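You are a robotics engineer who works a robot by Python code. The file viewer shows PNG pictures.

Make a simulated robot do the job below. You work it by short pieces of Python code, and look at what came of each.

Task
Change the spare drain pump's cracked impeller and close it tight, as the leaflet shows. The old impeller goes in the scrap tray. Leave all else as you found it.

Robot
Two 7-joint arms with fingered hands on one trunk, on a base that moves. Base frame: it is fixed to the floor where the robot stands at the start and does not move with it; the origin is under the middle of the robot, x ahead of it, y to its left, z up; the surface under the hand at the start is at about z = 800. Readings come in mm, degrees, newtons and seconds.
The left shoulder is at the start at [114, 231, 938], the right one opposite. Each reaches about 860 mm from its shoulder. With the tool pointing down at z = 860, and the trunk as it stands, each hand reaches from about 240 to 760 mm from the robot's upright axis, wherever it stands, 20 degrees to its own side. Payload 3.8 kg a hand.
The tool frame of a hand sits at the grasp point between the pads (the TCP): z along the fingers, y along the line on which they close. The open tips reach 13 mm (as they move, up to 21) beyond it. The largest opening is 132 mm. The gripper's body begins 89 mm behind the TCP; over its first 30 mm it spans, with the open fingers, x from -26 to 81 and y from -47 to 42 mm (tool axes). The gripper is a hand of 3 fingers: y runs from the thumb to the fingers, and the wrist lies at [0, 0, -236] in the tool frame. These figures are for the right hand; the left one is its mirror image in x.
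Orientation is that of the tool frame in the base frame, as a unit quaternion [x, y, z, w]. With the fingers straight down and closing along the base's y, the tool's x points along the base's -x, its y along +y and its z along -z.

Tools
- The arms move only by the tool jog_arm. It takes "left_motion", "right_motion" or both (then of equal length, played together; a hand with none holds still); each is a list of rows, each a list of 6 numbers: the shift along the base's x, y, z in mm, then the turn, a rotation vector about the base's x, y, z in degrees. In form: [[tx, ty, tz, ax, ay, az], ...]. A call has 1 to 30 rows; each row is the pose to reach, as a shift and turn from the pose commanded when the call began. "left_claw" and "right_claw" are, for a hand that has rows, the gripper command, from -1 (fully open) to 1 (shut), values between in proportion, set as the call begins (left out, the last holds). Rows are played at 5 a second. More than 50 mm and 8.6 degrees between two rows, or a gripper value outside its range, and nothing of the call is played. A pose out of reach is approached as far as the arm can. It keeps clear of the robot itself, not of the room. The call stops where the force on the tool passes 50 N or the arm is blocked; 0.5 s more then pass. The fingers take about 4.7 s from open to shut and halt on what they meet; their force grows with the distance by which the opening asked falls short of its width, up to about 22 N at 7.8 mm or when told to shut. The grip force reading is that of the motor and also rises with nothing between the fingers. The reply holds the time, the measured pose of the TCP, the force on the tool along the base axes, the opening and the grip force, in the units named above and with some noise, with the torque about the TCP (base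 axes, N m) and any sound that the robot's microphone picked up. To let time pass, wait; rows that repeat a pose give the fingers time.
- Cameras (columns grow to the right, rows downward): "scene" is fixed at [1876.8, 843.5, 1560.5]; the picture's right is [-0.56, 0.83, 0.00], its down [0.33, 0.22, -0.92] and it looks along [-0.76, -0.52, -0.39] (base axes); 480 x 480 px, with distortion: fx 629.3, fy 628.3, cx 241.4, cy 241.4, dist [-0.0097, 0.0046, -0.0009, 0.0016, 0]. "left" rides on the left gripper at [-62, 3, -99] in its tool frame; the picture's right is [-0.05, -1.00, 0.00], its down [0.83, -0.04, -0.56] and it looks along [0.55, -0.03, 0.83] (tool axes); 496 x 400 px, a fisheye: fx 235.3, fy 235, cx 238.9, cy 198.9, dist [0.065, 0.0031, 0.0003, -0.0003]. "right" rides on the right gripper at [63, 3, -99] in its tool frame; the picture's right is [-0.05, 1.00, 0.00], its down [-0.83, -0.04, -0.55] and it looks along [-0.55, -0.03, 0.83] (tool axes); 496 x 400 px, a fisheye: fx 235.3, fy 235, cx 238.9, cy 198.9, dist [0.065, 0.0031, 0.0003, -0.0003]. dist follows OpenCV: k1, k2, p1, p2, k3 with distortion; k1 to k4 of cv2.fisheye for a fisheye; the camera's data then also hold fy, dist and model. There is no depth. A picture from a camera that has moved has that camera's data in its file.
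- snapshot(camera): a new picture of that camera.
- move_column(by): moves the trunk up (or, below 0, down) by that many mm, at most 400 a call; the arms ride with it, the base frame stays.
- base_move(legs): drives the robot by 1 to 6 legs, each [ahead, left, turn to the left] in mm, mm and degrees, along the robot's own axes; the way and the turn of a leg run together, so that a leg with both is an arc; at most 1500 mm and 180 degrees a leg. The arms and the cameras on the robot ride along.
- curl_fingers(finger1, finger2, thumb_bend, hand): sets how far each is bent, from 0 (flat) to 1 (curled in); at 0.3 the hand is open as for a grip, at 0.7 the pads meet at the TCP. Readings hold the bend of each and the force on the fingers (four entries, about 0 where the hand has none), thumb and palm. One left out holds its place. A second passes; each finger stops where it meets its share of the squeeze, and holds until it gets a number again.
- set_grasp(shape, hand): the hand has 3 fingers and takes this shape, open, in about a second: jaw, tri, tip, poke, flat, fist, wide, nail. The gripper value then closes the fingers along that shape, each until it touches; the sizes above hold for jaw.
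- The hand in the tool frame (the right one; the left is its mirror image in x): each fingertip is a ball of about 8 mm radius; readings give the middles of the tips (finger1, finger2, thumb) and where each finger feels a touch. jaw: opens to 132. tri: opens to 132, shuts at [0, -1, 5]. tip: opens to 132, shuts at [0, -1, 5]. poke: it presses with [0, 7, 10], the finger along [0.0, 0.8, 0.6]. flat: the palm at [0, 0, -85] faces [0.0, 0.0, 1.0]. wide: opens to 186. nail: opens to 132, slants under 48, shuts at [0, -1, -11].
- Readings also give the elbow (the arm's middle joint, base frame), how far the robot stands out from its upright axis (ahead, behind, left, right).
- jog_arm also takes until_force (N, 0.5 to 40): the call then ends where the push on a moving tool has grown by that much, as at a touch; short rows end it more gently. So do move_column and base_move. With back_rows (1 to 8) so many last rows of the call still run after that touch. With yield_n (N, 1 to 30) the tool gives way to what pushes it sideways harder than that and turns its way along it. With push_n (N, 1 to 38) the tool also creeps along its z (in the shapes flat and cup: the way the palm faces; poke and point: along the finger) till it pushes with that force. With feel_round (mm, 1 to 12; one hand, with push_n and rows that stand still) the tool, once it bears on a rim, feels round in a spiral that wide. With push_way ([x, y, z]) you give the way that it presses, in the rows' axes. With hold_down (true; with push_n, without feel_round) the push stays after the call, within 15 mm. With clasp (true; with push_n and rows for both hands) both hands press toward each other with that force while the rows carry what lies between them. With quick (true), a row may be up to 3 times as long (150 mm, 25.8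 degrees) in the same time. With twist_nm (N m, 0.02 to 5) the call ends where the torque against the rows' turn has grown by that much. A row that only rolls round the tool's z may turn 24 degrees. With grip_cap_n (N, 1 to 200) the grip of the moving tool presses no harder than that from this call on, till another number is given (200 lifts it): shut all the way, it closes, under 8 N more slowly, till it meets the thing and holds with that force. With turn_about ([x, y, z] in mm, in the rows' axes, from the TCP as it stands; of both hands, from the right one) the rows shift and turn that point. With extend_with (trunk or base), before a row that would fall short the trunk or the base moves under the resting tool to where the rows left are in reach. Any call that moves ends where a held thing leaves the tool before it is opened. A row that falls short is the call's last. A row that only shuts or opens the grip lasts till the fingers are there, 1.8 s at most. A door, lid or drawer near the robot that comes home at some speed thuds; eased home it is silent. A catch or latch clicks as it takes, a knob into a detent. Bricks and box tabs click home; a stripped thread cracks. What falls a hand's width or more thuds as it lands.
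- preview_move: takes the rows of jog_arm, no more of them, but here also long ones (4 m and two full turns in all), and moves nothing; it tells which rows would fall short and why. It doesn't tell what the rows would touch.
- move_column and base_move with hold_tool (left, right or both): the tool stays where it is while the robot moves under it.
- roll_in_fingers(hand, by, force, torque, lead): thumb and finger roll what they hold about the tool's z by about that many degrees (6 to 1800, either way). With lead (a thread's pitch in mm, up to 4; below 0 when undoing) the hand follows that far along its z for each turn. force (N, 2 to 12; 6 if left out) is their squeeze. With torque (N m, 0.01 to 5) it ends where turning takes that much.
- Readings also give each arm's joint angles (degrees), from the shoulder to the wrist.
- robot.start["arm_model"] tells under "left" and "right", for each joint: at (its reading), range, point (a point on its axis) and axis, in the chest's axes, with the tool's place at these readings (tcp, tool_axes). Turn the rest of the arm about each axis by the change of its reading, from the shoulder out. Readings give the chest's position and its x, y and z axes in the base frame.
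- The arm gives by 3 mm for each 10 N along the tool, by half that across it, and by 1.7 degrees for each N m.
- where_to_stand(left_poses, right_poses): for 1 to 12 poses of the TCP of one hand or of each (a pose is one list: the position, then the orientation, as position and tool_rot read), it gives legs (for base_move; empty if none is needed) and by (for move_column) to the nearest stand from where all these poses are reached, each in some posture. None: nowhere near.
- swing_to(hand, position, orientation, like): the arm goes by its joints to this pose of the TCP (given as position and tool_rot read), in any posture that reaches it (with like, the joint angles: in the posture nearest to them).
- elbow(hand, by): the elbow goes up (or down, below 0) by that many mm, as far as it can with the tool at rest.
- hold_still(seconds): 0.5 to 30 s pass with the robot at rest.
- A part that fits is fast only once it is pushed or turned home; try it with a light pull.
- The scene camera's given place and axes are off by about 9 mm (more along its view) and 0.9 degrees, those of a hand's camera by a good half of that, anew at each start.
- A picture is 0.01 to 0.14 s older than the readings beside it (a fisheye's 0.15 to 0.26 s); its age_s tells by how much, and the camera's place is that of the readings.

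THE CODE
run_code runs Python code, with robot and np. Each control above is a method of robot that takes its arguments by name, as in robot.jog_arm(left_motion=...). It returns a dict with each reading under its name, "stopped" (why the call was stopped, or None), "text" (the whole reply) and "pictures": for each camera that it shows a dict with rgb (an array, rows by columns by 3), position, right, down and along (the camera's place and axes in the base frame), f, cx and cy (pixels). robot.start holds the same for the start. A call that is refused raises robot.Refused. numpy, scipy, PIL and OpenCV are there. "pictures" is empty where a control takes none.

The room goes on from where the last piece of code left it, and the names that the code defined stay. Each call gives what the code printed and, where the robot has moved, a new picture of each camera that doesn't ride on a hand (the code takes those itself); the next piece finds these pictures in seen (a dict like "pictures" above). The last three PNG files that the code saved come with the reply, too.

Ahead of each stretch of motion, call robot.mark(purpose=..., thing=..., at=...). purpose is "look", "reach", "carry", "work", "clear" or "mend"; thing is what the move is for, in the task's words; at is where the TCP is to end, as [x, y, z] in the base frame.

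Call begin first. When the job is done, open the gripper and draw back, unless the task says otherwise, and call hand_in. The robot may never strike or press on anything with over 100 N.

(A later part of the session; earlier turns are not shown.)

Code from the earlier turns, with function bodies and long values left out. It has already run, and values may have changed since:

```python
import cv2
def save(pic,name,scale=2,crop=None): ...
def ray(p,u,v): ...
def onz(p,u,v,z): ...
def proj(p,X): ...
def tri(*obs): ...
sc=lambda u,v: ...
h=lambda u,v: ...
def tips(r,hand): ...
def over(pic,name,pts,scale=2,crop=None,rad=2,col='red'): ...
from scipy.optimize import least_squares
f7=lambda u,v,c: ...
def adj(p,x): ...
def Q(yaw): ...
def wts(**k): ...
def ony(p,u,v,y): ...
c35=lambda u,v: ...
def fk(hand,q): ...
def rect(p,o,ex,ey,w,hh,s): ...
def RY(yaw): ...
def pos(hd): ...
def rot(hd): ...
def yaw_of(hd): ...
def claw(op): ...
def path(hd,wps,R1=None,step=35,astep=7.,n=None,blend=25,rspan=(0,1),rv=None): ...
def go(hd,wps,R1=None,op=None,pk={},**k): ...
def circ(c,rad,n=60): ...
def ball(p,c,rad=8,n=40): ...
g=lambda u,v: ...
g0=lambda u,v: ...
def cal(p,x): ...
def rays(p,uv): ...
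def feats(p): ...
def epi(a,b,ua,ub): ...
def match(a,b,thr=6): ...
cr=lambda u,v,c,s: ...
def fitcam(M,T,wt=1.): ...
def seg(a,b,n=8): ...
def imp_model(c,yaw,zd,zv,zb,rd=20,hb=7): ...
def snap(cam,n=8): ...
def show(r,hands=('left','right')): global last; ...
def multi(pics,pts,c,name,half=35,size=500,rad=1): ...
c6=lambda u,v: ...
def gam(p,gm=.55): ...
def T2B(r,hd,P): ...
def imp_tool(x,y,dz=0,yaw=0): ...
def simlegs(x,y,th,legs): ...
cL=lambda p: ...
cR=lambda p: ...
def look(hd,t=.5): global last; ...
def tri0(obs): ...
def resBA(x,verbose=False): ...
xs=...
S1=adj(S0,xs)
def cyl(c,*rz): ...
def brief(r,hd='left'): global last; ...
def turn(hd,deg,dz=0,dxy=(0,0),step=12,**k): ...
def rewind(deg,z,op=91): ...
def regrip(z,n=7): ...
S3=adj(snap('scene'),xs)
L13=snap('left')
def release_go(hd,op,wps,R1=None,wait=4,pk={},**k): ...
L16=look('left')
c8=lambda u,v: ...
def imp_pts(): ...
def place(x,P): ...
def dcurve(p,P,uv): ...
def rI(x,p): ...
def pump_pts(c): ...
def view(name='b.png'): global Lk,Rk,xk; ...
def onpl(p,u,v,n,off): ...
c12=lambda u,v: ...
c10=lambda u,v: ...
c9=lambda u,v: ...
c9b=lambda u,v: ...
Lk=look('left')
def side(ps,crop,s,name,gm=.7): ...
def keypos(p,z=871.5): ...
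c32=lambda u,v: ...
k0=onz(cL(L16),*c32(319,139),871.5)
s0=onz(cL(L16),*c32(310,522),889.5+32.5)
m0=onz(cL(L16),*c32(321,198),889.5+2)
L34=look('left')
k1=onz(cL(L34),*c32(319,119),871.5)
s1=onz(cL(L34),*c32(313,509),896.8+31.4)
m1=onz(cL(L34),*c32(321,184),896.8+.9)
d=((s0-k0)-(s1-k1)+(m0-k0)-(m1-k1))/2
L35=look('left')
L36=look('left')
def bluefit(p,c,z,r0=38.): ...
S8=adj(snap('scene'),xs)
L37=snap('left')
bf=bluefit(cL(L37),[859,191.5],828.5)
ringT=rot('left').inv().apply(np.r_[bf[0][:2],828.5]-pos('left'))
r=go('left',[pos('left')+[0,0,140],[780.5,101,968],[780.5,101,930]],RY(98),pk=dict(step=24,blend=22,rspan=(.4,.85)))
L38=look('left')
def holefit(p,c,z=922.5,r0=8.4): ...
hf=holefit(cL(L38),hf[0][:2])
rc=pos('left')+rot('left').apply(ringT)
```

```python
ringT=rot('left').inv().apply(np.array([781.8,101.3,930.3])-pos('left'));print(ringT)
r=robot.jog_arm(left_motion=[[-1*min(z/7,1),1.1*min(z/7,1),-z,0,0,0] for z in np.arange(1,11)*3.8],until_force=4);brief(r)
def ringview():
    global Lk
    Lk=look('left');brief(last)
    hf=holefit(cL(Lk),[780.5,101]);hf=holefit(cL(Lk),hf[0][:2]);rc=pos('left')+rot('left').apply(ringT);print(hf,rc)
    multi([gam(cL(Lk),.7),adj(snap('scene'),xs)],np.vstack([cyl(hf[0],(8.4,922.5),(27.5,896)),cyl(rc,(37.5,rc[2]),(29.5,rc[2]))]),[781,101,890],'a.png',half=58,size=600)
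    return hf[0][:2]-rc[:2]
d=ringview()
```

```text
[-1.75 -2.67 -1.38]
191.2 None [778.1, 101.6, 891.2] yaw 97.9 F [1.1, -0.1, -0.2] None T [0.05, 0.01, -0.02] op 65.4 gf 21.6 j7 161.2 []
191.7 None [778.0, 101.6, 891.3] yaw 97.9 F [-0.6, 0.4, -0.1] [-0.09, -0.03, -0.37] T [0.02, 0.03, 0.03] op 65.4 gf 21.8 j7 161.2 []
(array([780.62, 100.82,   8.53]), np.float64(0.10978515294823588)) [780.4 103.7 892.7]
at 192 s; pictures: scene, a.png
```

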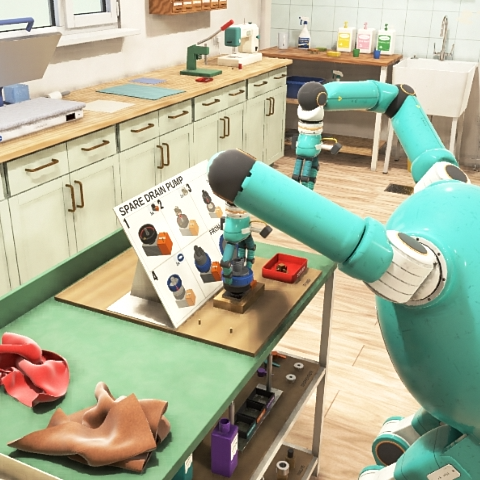

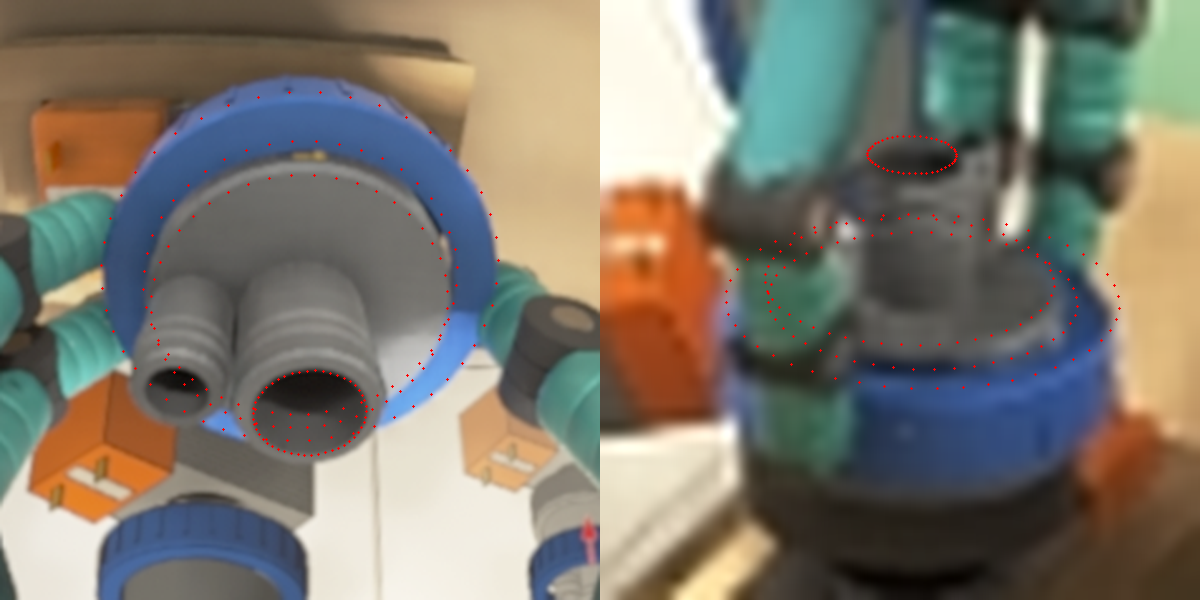

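```python
r=robot.jog_arm(left_motion=[[0,-.6,-z,0,0,0] for z in np.arange(1,14)*1.5],until_force=5);brief(r)
d=ringview()
```

```text
194.4 stopped in row 11 (left hand): the force on the tool changed by as much as was asked; the commanded pose now lies on the row's line, as far along as the tool got [777.9, 100.1, 881.5] yaw 98.0 F [-0.5, -0.4, 0.4] None T [-0.03, 0.09, 0.0] op 65.4 gf 22.4 j7 161.6 []
195.0 None [777.9, 100.1, 881.5] yaw 98.0 F [0.2, -0.8, 0.7] [-0.04, -0.06, 1.47] T [-0.01, 0.07, 0.05] op 65.4 gf 22.0 j7 161.6 []
(array([782.8 ,  99.85,   9.32]), np.float64(0.35651782239390784)) [780.3  102.21 882.88]
at 195 s; pictures: scene, a.png
```

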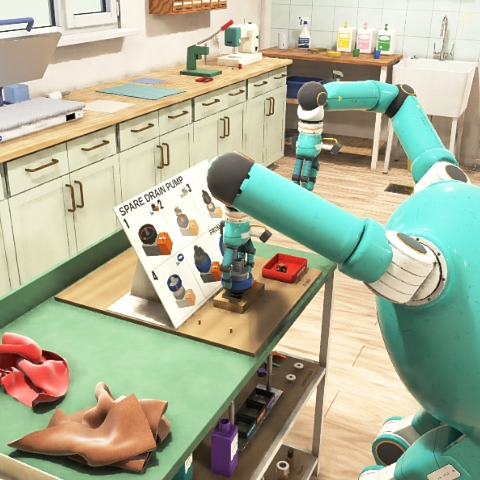

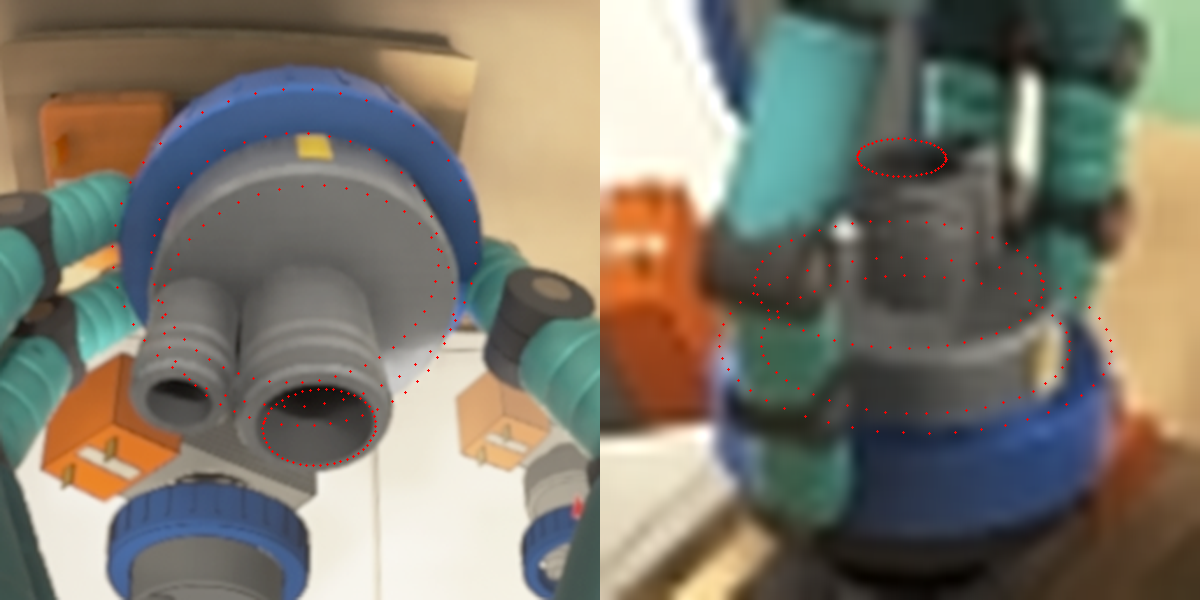

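```python
robot.mark(purpose='work',thing='blue ring',at=[780.4,101.8,873])
ringT=np.array([-.9,-2.2,0])
def about(): 
    a=rot('left').apply(ringT);return [float(a[0]),float(a[1]),0.]
r=turn('left',-150,0,step=11,twist_nm=.6,push_n=5,turn_about=about());print(r['text'][-250:])
d=ringview()
```

```text
198.3 None [780.2, 105.9, 878.2] yaw -52.0 F [-4.0, 3.2, 3.8] None T [0.05, -0.06, 0.05] op 65.4 gf 21.5 j7 16.7 []
: [-366.0, 116.0]
robot x, y, heading: [668.3, 580.8, -82.3]
stands out: [564.0, 280.0, 392.0, 531.0]
chest position: [674.1, 538.3, 1064.6]
chest axes: [[0.1147, -0.8782, -0.4642], [0.9916, 0.1294, 0.0003], [0.0598, -0.4604, 0.8857]]
stops so far: 1
198.8 None [780.2, 105.9, 878.2] yaw -52.0 F [-3.5, 3.7, 5.0] [-3.73, 3.05, 3.88] T [0.04, -0.07, 0.05] op 65.4 gf 22.0 j7 16.7 []
(array([777.58, 104.14,   8.42]), np.float64(0.2171939854421332)) [779.02 103.84 878.2 ]
at 199 s; pictures: scene, a.png
```

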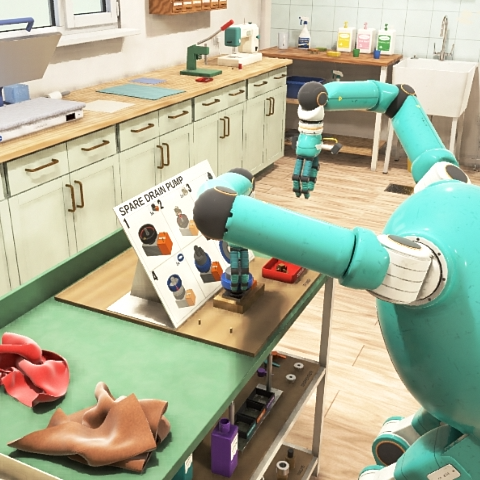

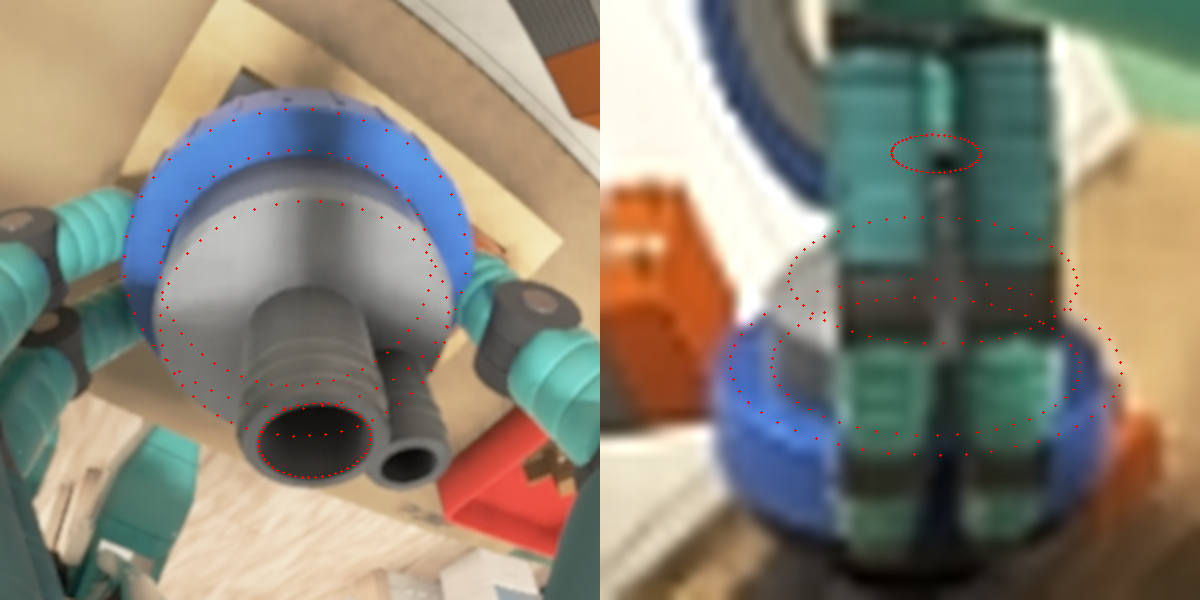

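```python
r=turn('left',-175,-1.5,step=13,twist_nm=.6,push_n=4,turn_about=about())
d=ringview()
```

```text
202.0 None [779.3, 99.7, 877.5] yaw 133.0 F [1.7, -1.8, 3.7] None T [-0.04, 0.03, 0.04] op 65.4 gf 22.1 j7 -157.2 []
202.5 None [779.3, 99.6, 877.5] yaw 133.0 F [1.3, -0.5, 4.0] [1.63, -1.19, 4.47] T [0.03, 0.03, 0.02] op 65.4 gf 21.5 j7 -157.2 []
(array([784.1 ,  97.93,   9.53]), np.float64(0.20444247750411293)) [780.3  101.76 877.5 ]
at 203 s; pictures: scene, a.png
```

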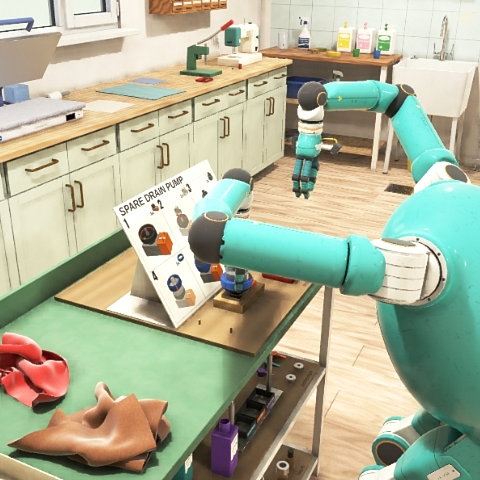

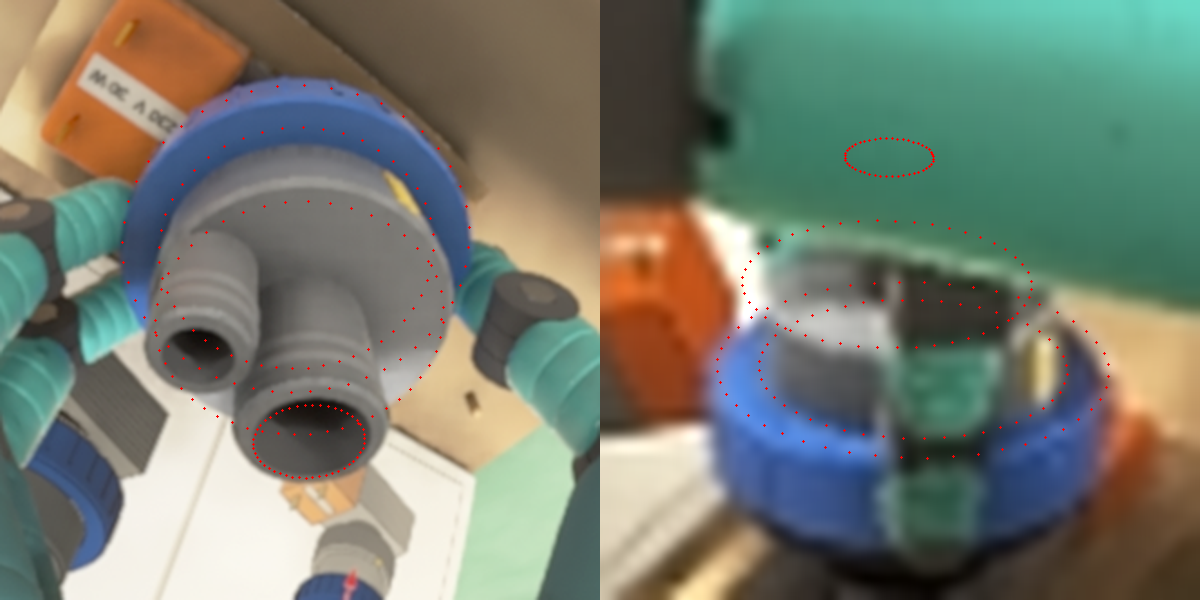

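```python
n=15;f=np.arange(1,n+1)/n;d=np.array([779.6,101.3,876.3])-pos('left')+[0,0,2.0]
r=robot.jog_arm(left_motion=[[0,0,1.5,0,0,0]]*5+[[d[0]*t,d[1]*t,1.5+(d[2]-1.5)*t,0,0,325*t] for t in f],left_claw=claw(91));brief(r)
```

```text
207.2 None [781.8, 102.5, 876.2] yaw 98.1 F [-0.6, -0.5, 0.1] None T [-0.02, 0.0, 0.0] op 86.6 gf 0.1 j7 165.4 []
at 207 s; pictures: scene
```

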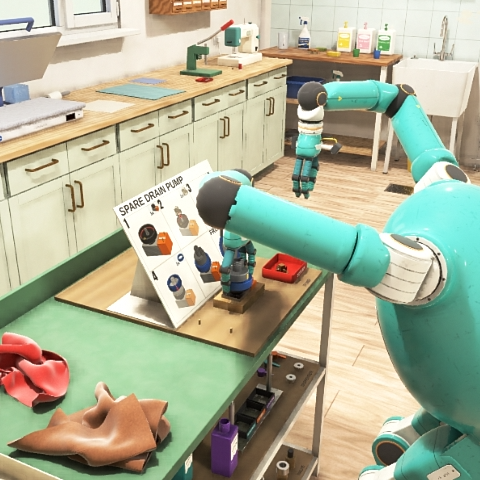

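```python
r=robot.jog_arm(left_motion=[[-.8,-.4,0,0,0,0]]*6,left_claw=1);show(r,('left',))
r=turn('left',-320,-3.4,step=12,twist_nm=.5)
d=ringview()
```

```text
t 209.7 stopped: None
left [779.6, 101.4, 877.0] ypr [98.   0.2 -0.2] F [0.2, 0.5, 0.1] T [-0.01, -0.01, 0.05] open 66.0 gf 22.1 [10.7, 11.1, 0.1, 0.0, 21.6, 0.0] q [131.9, 50.0, -95.3, 100.7, -73.0, 75.9, 165.4] tips [[-12.0, 40.5, 4.7], [12.7, 39.7, 5.2], [0.9, -43.4, 4.5]]
   left_mean force: [-0.26, 0.86, -0.01]
   left_touch: [[-10.6, 35.0, 5.4], [11.0, 34.7, 5.0], [1.2, -37.9, 3.9]]
   right_mean force: [0.21, 0.31, 0.04]
   left joints allow a turn about the tool's z of: [340.0, -10.0]
215.5 None [779.3, 101.2, 873.2] yaw 137.9 F [-1.0, 1.0, 0.4] None T [0.01, 0.01, 0.02] op 65.9 gf 21.8 j7 -151.8 []
216.0 None [779.3, 101.3, 873.2] yaw 138.1 F [-0.1, 0.3, -0.2] [-0.19, 1.19, -0.2] T [0.04, 0.01, -0.02] op 65.9 gf 21.6 j7 -151.7 []
(array([784.03,  99.06,   9.64]), np.float64(0.2637603265228865)) [780.1  103.54 873.2 ]
at 216 s; pictures: scene, a.png
```

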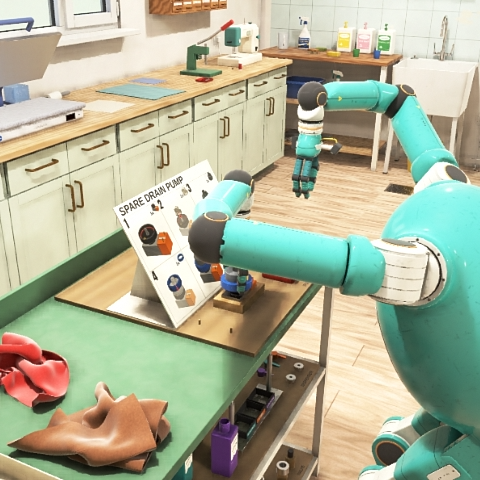

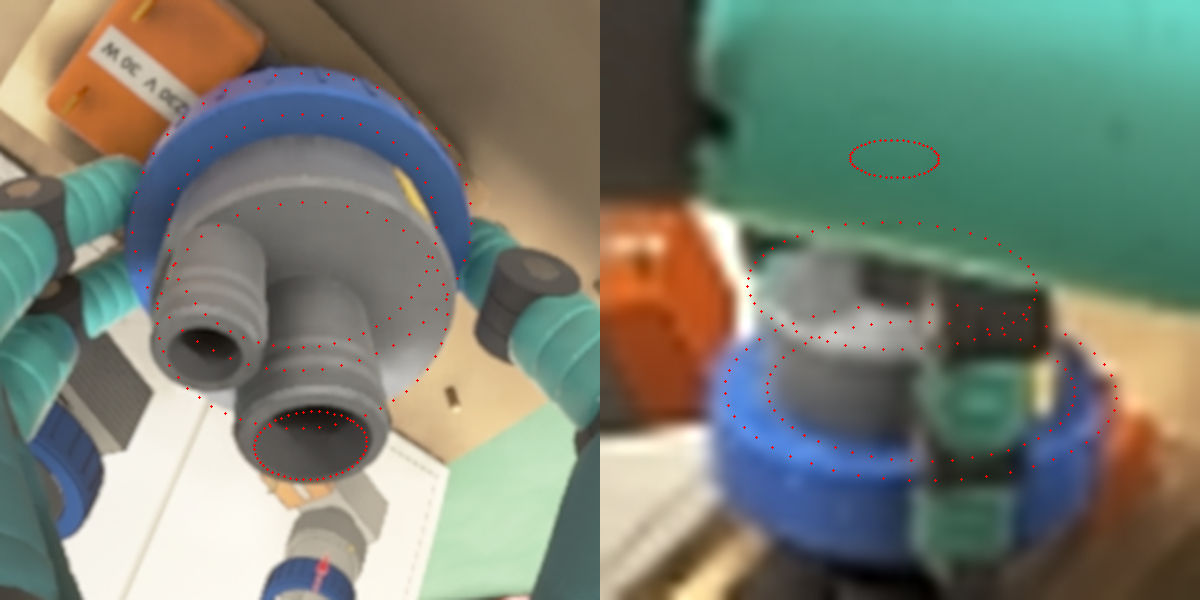

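```python
n=10;f=np.arange(1,n+1)/n
r=robot.jog_arm(left_motion=[[0]*6]*5+[[.3*t,.3*t,0,0,0,215*t] for t in f],left_claw=claw(91));brief(r)
r=robot.jog_arm(left_motion=[[0]*6]*6,left_claw=1);brief(r)
Lg=snap('left');yaw_g=yaw_of('left')
r=turn('left',-180,-1.9,step=6,twist_nm=.6)
Lk=look('left');brief(last);print('turned',yaw_g-yaw_of('left'))
side([Lg,Lk],(160,80,340,200),3.5,'a.png')
```

```text
220.6 None [780.5, 101.3, 872.5] yaw -6.8 F [-0.2, 0.4, 0.4] None T [0.04, 0.01, 0.03] op 88.5 gf 0.1 j7 62.3 []
223.1 None [780.7, 101.7, 872.5] yaw -7.0 F [-0.6, 1.4, 0.2] [0.04, 0.66, 0.0] T [0.07, -0.02, -0.05] op 66.1 gf 21.4 j7 62.0 []
227.4 stopped in row 19 (left hand): the torque grew by the amount asked; the commanded pose is now the measured one [779.7, 101.6, 871.1] yaw -113.3 F [0.6, 0.6, -0.3] None T [0.0, -0.04, 0.08] op 66.0 gf 22.0 j7 -43.5 []
227.9 None [779.8, 101.6, 871.1] yaw -113.4 F [0.3, 0.0, -0.1] [0.01, 0.09, -0.06] T [-0.03, -0.02, 0.14] op 66.0 gf 22.3 j7 -43.6 []
turned 106.41891597827451
at 228 s; pictures: scene, a.png
```

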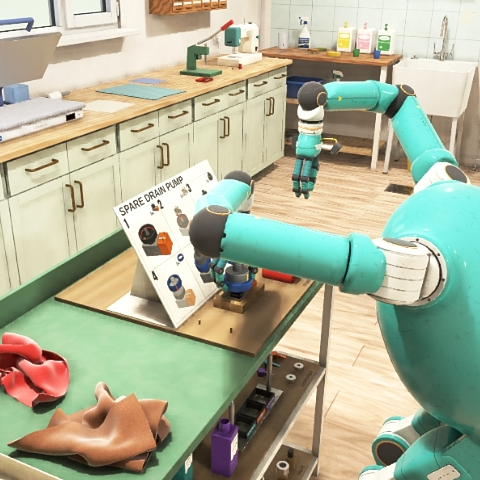

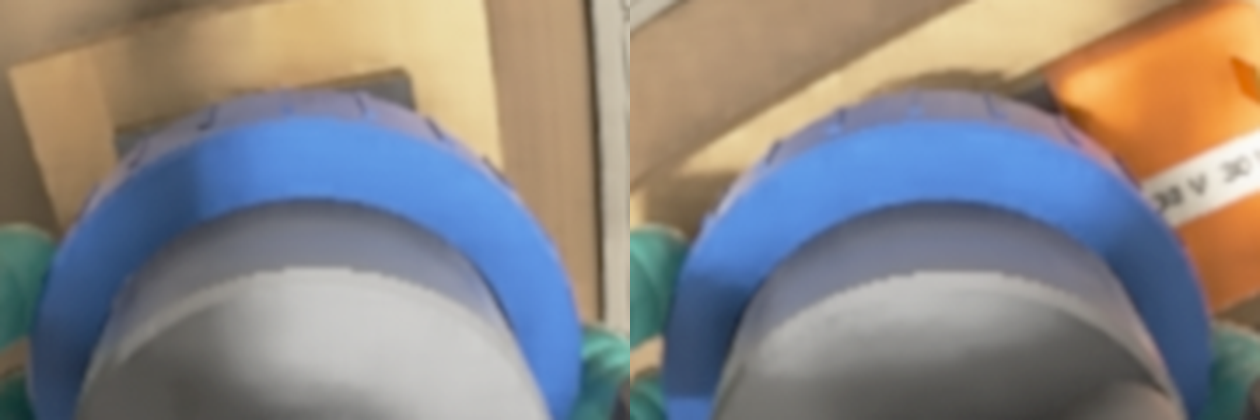

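```python
r=robot.jog_arm(left_motion=[[0,0,0,0,0,-a] for a in(1,2,3,4,5,6,6,6)],twist_nm=1.0);brief(r)
Lk2=snap('left')
side([Lk,Lk2],(160,80,340,200),3.5,'a.png')
```

```text
231.2 None [779.9, 101.7, 871.1] yaw -117.7 F [-0.4, 0.2, -0.2] [-0.52, 0.86, -0.01] T [-0.02, 0.01, 1.08] op 66.1 gf 22.1 j7 -47.8 []
at 231 s; pictures: scene, a.png
```

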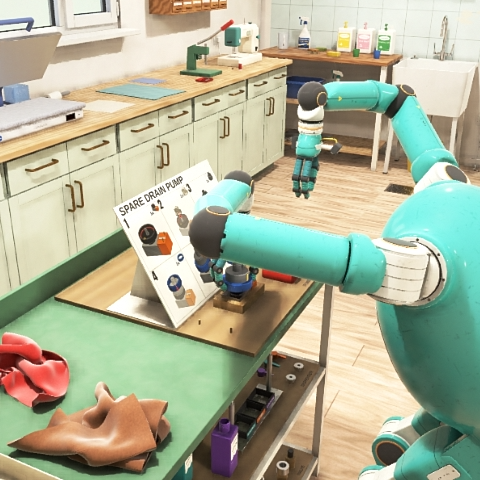

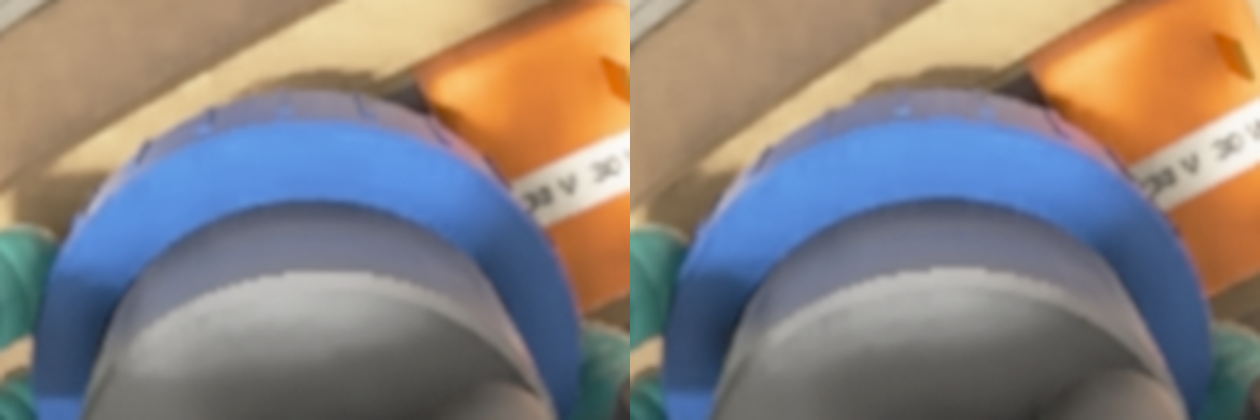

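```python
robot.mark(purpose='clear',thing='blue ring',at=[900,160,1090])
rows=[[0,0,0,0,0,a] for a in(2,4,4,4,4,4)]+[q[:5]+[4+q[5]] for q in path('left',[pos('left')+[0,0,100],[900,160,1090]],rv=[0,0,25],step=26,blend=30,rspan=(.3,1))]
r=robot.jog_arm(left_motion=rows,left_claw=claw(100));show(r)
Lf=look('left');Rf=snap('right');Sf=adj(snap('scene',16),xs)
multi([S1,Sf],cyl([780.7,102.4],(11,922),(38,874),(38,856)),[781,101,880],'b.png',half=58,size=560)
side([S1,Sf],(40,150,345,370),2.1,'a.png',1)
save(Rf,'r.png')
```

```text
t 235.2 stopped: None
left [900.5, 160.5, 1089.1] ypr [-90.4  -0.2  -0.3] F [0.2, 0.7, 0.4] T [0.01, -0.01, 0.0] open 98.7 gf 0.1 [0.0, 0.0, 0.1, 0.0, 0.0, 0.1] q [140.0, 72.5, -73.2, 101.7, -59.6, 107.0, -31.8] tips [[-12.3, 57.9, 4.8], [11.8, 57.8, 6.4], [-0.3, -59.4, 4.4]]
right [518.9, 140.5, 1034.5] ypr [-82.   -0.    0.3] F [0.6, -0.5, -0.2] T [0.02, -0.01, 0.03] open 41.5 gf 0.1 [0.0, 0.0, 0.0, 0.0, 0.0, 0.1] q [148.2, 82.8, -91.1, 115.7, -58.2, 94.8, 152.9] tips [[12.3, 29.9, 5.4], [-11.9, 29.0, 5.2], [0.0, -30.0, 3.9]]
   left joints allow a turn about the tool's z of: [140.0, -210.0]
at 236 s; pictures: scene, b.png, a.png, r.png
```

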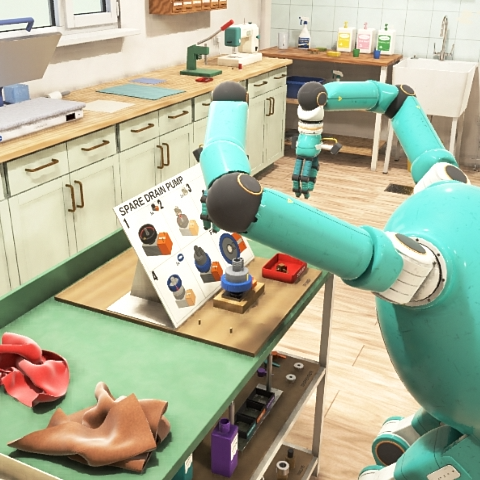

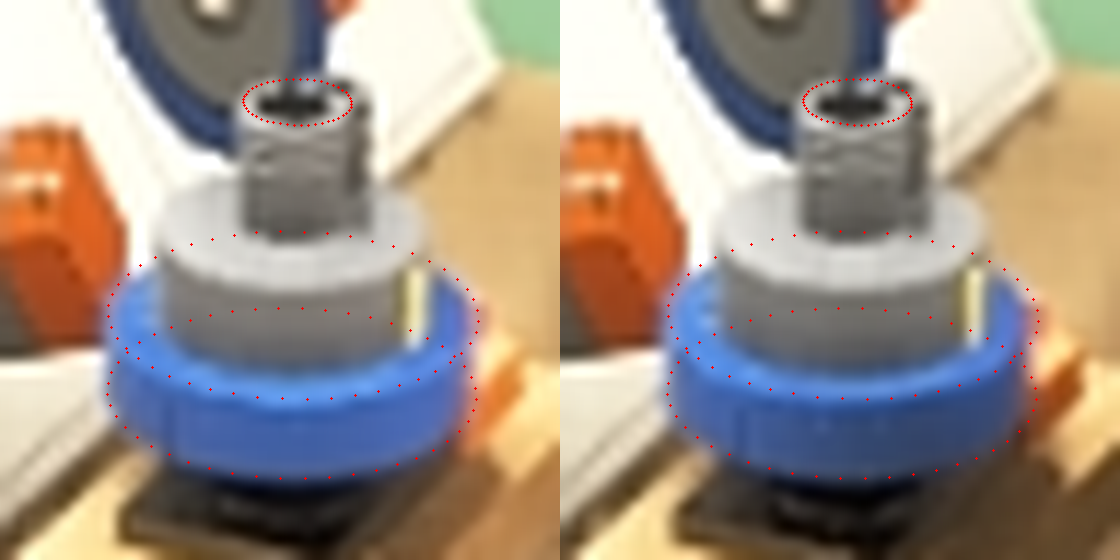

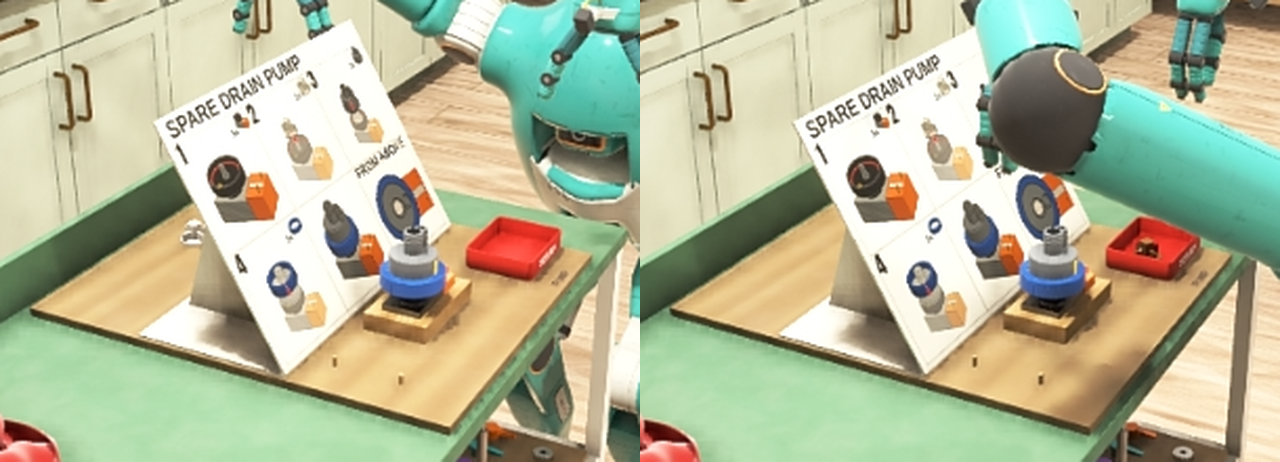

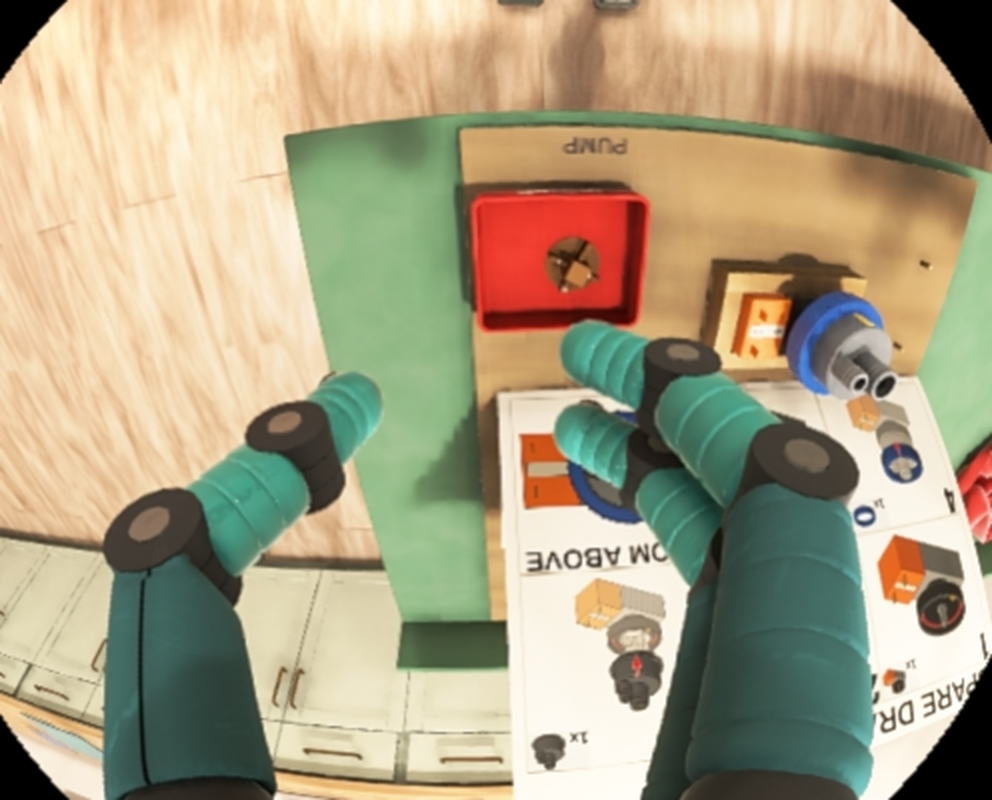

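Request:
hand_in()

```text
Handed in.
```

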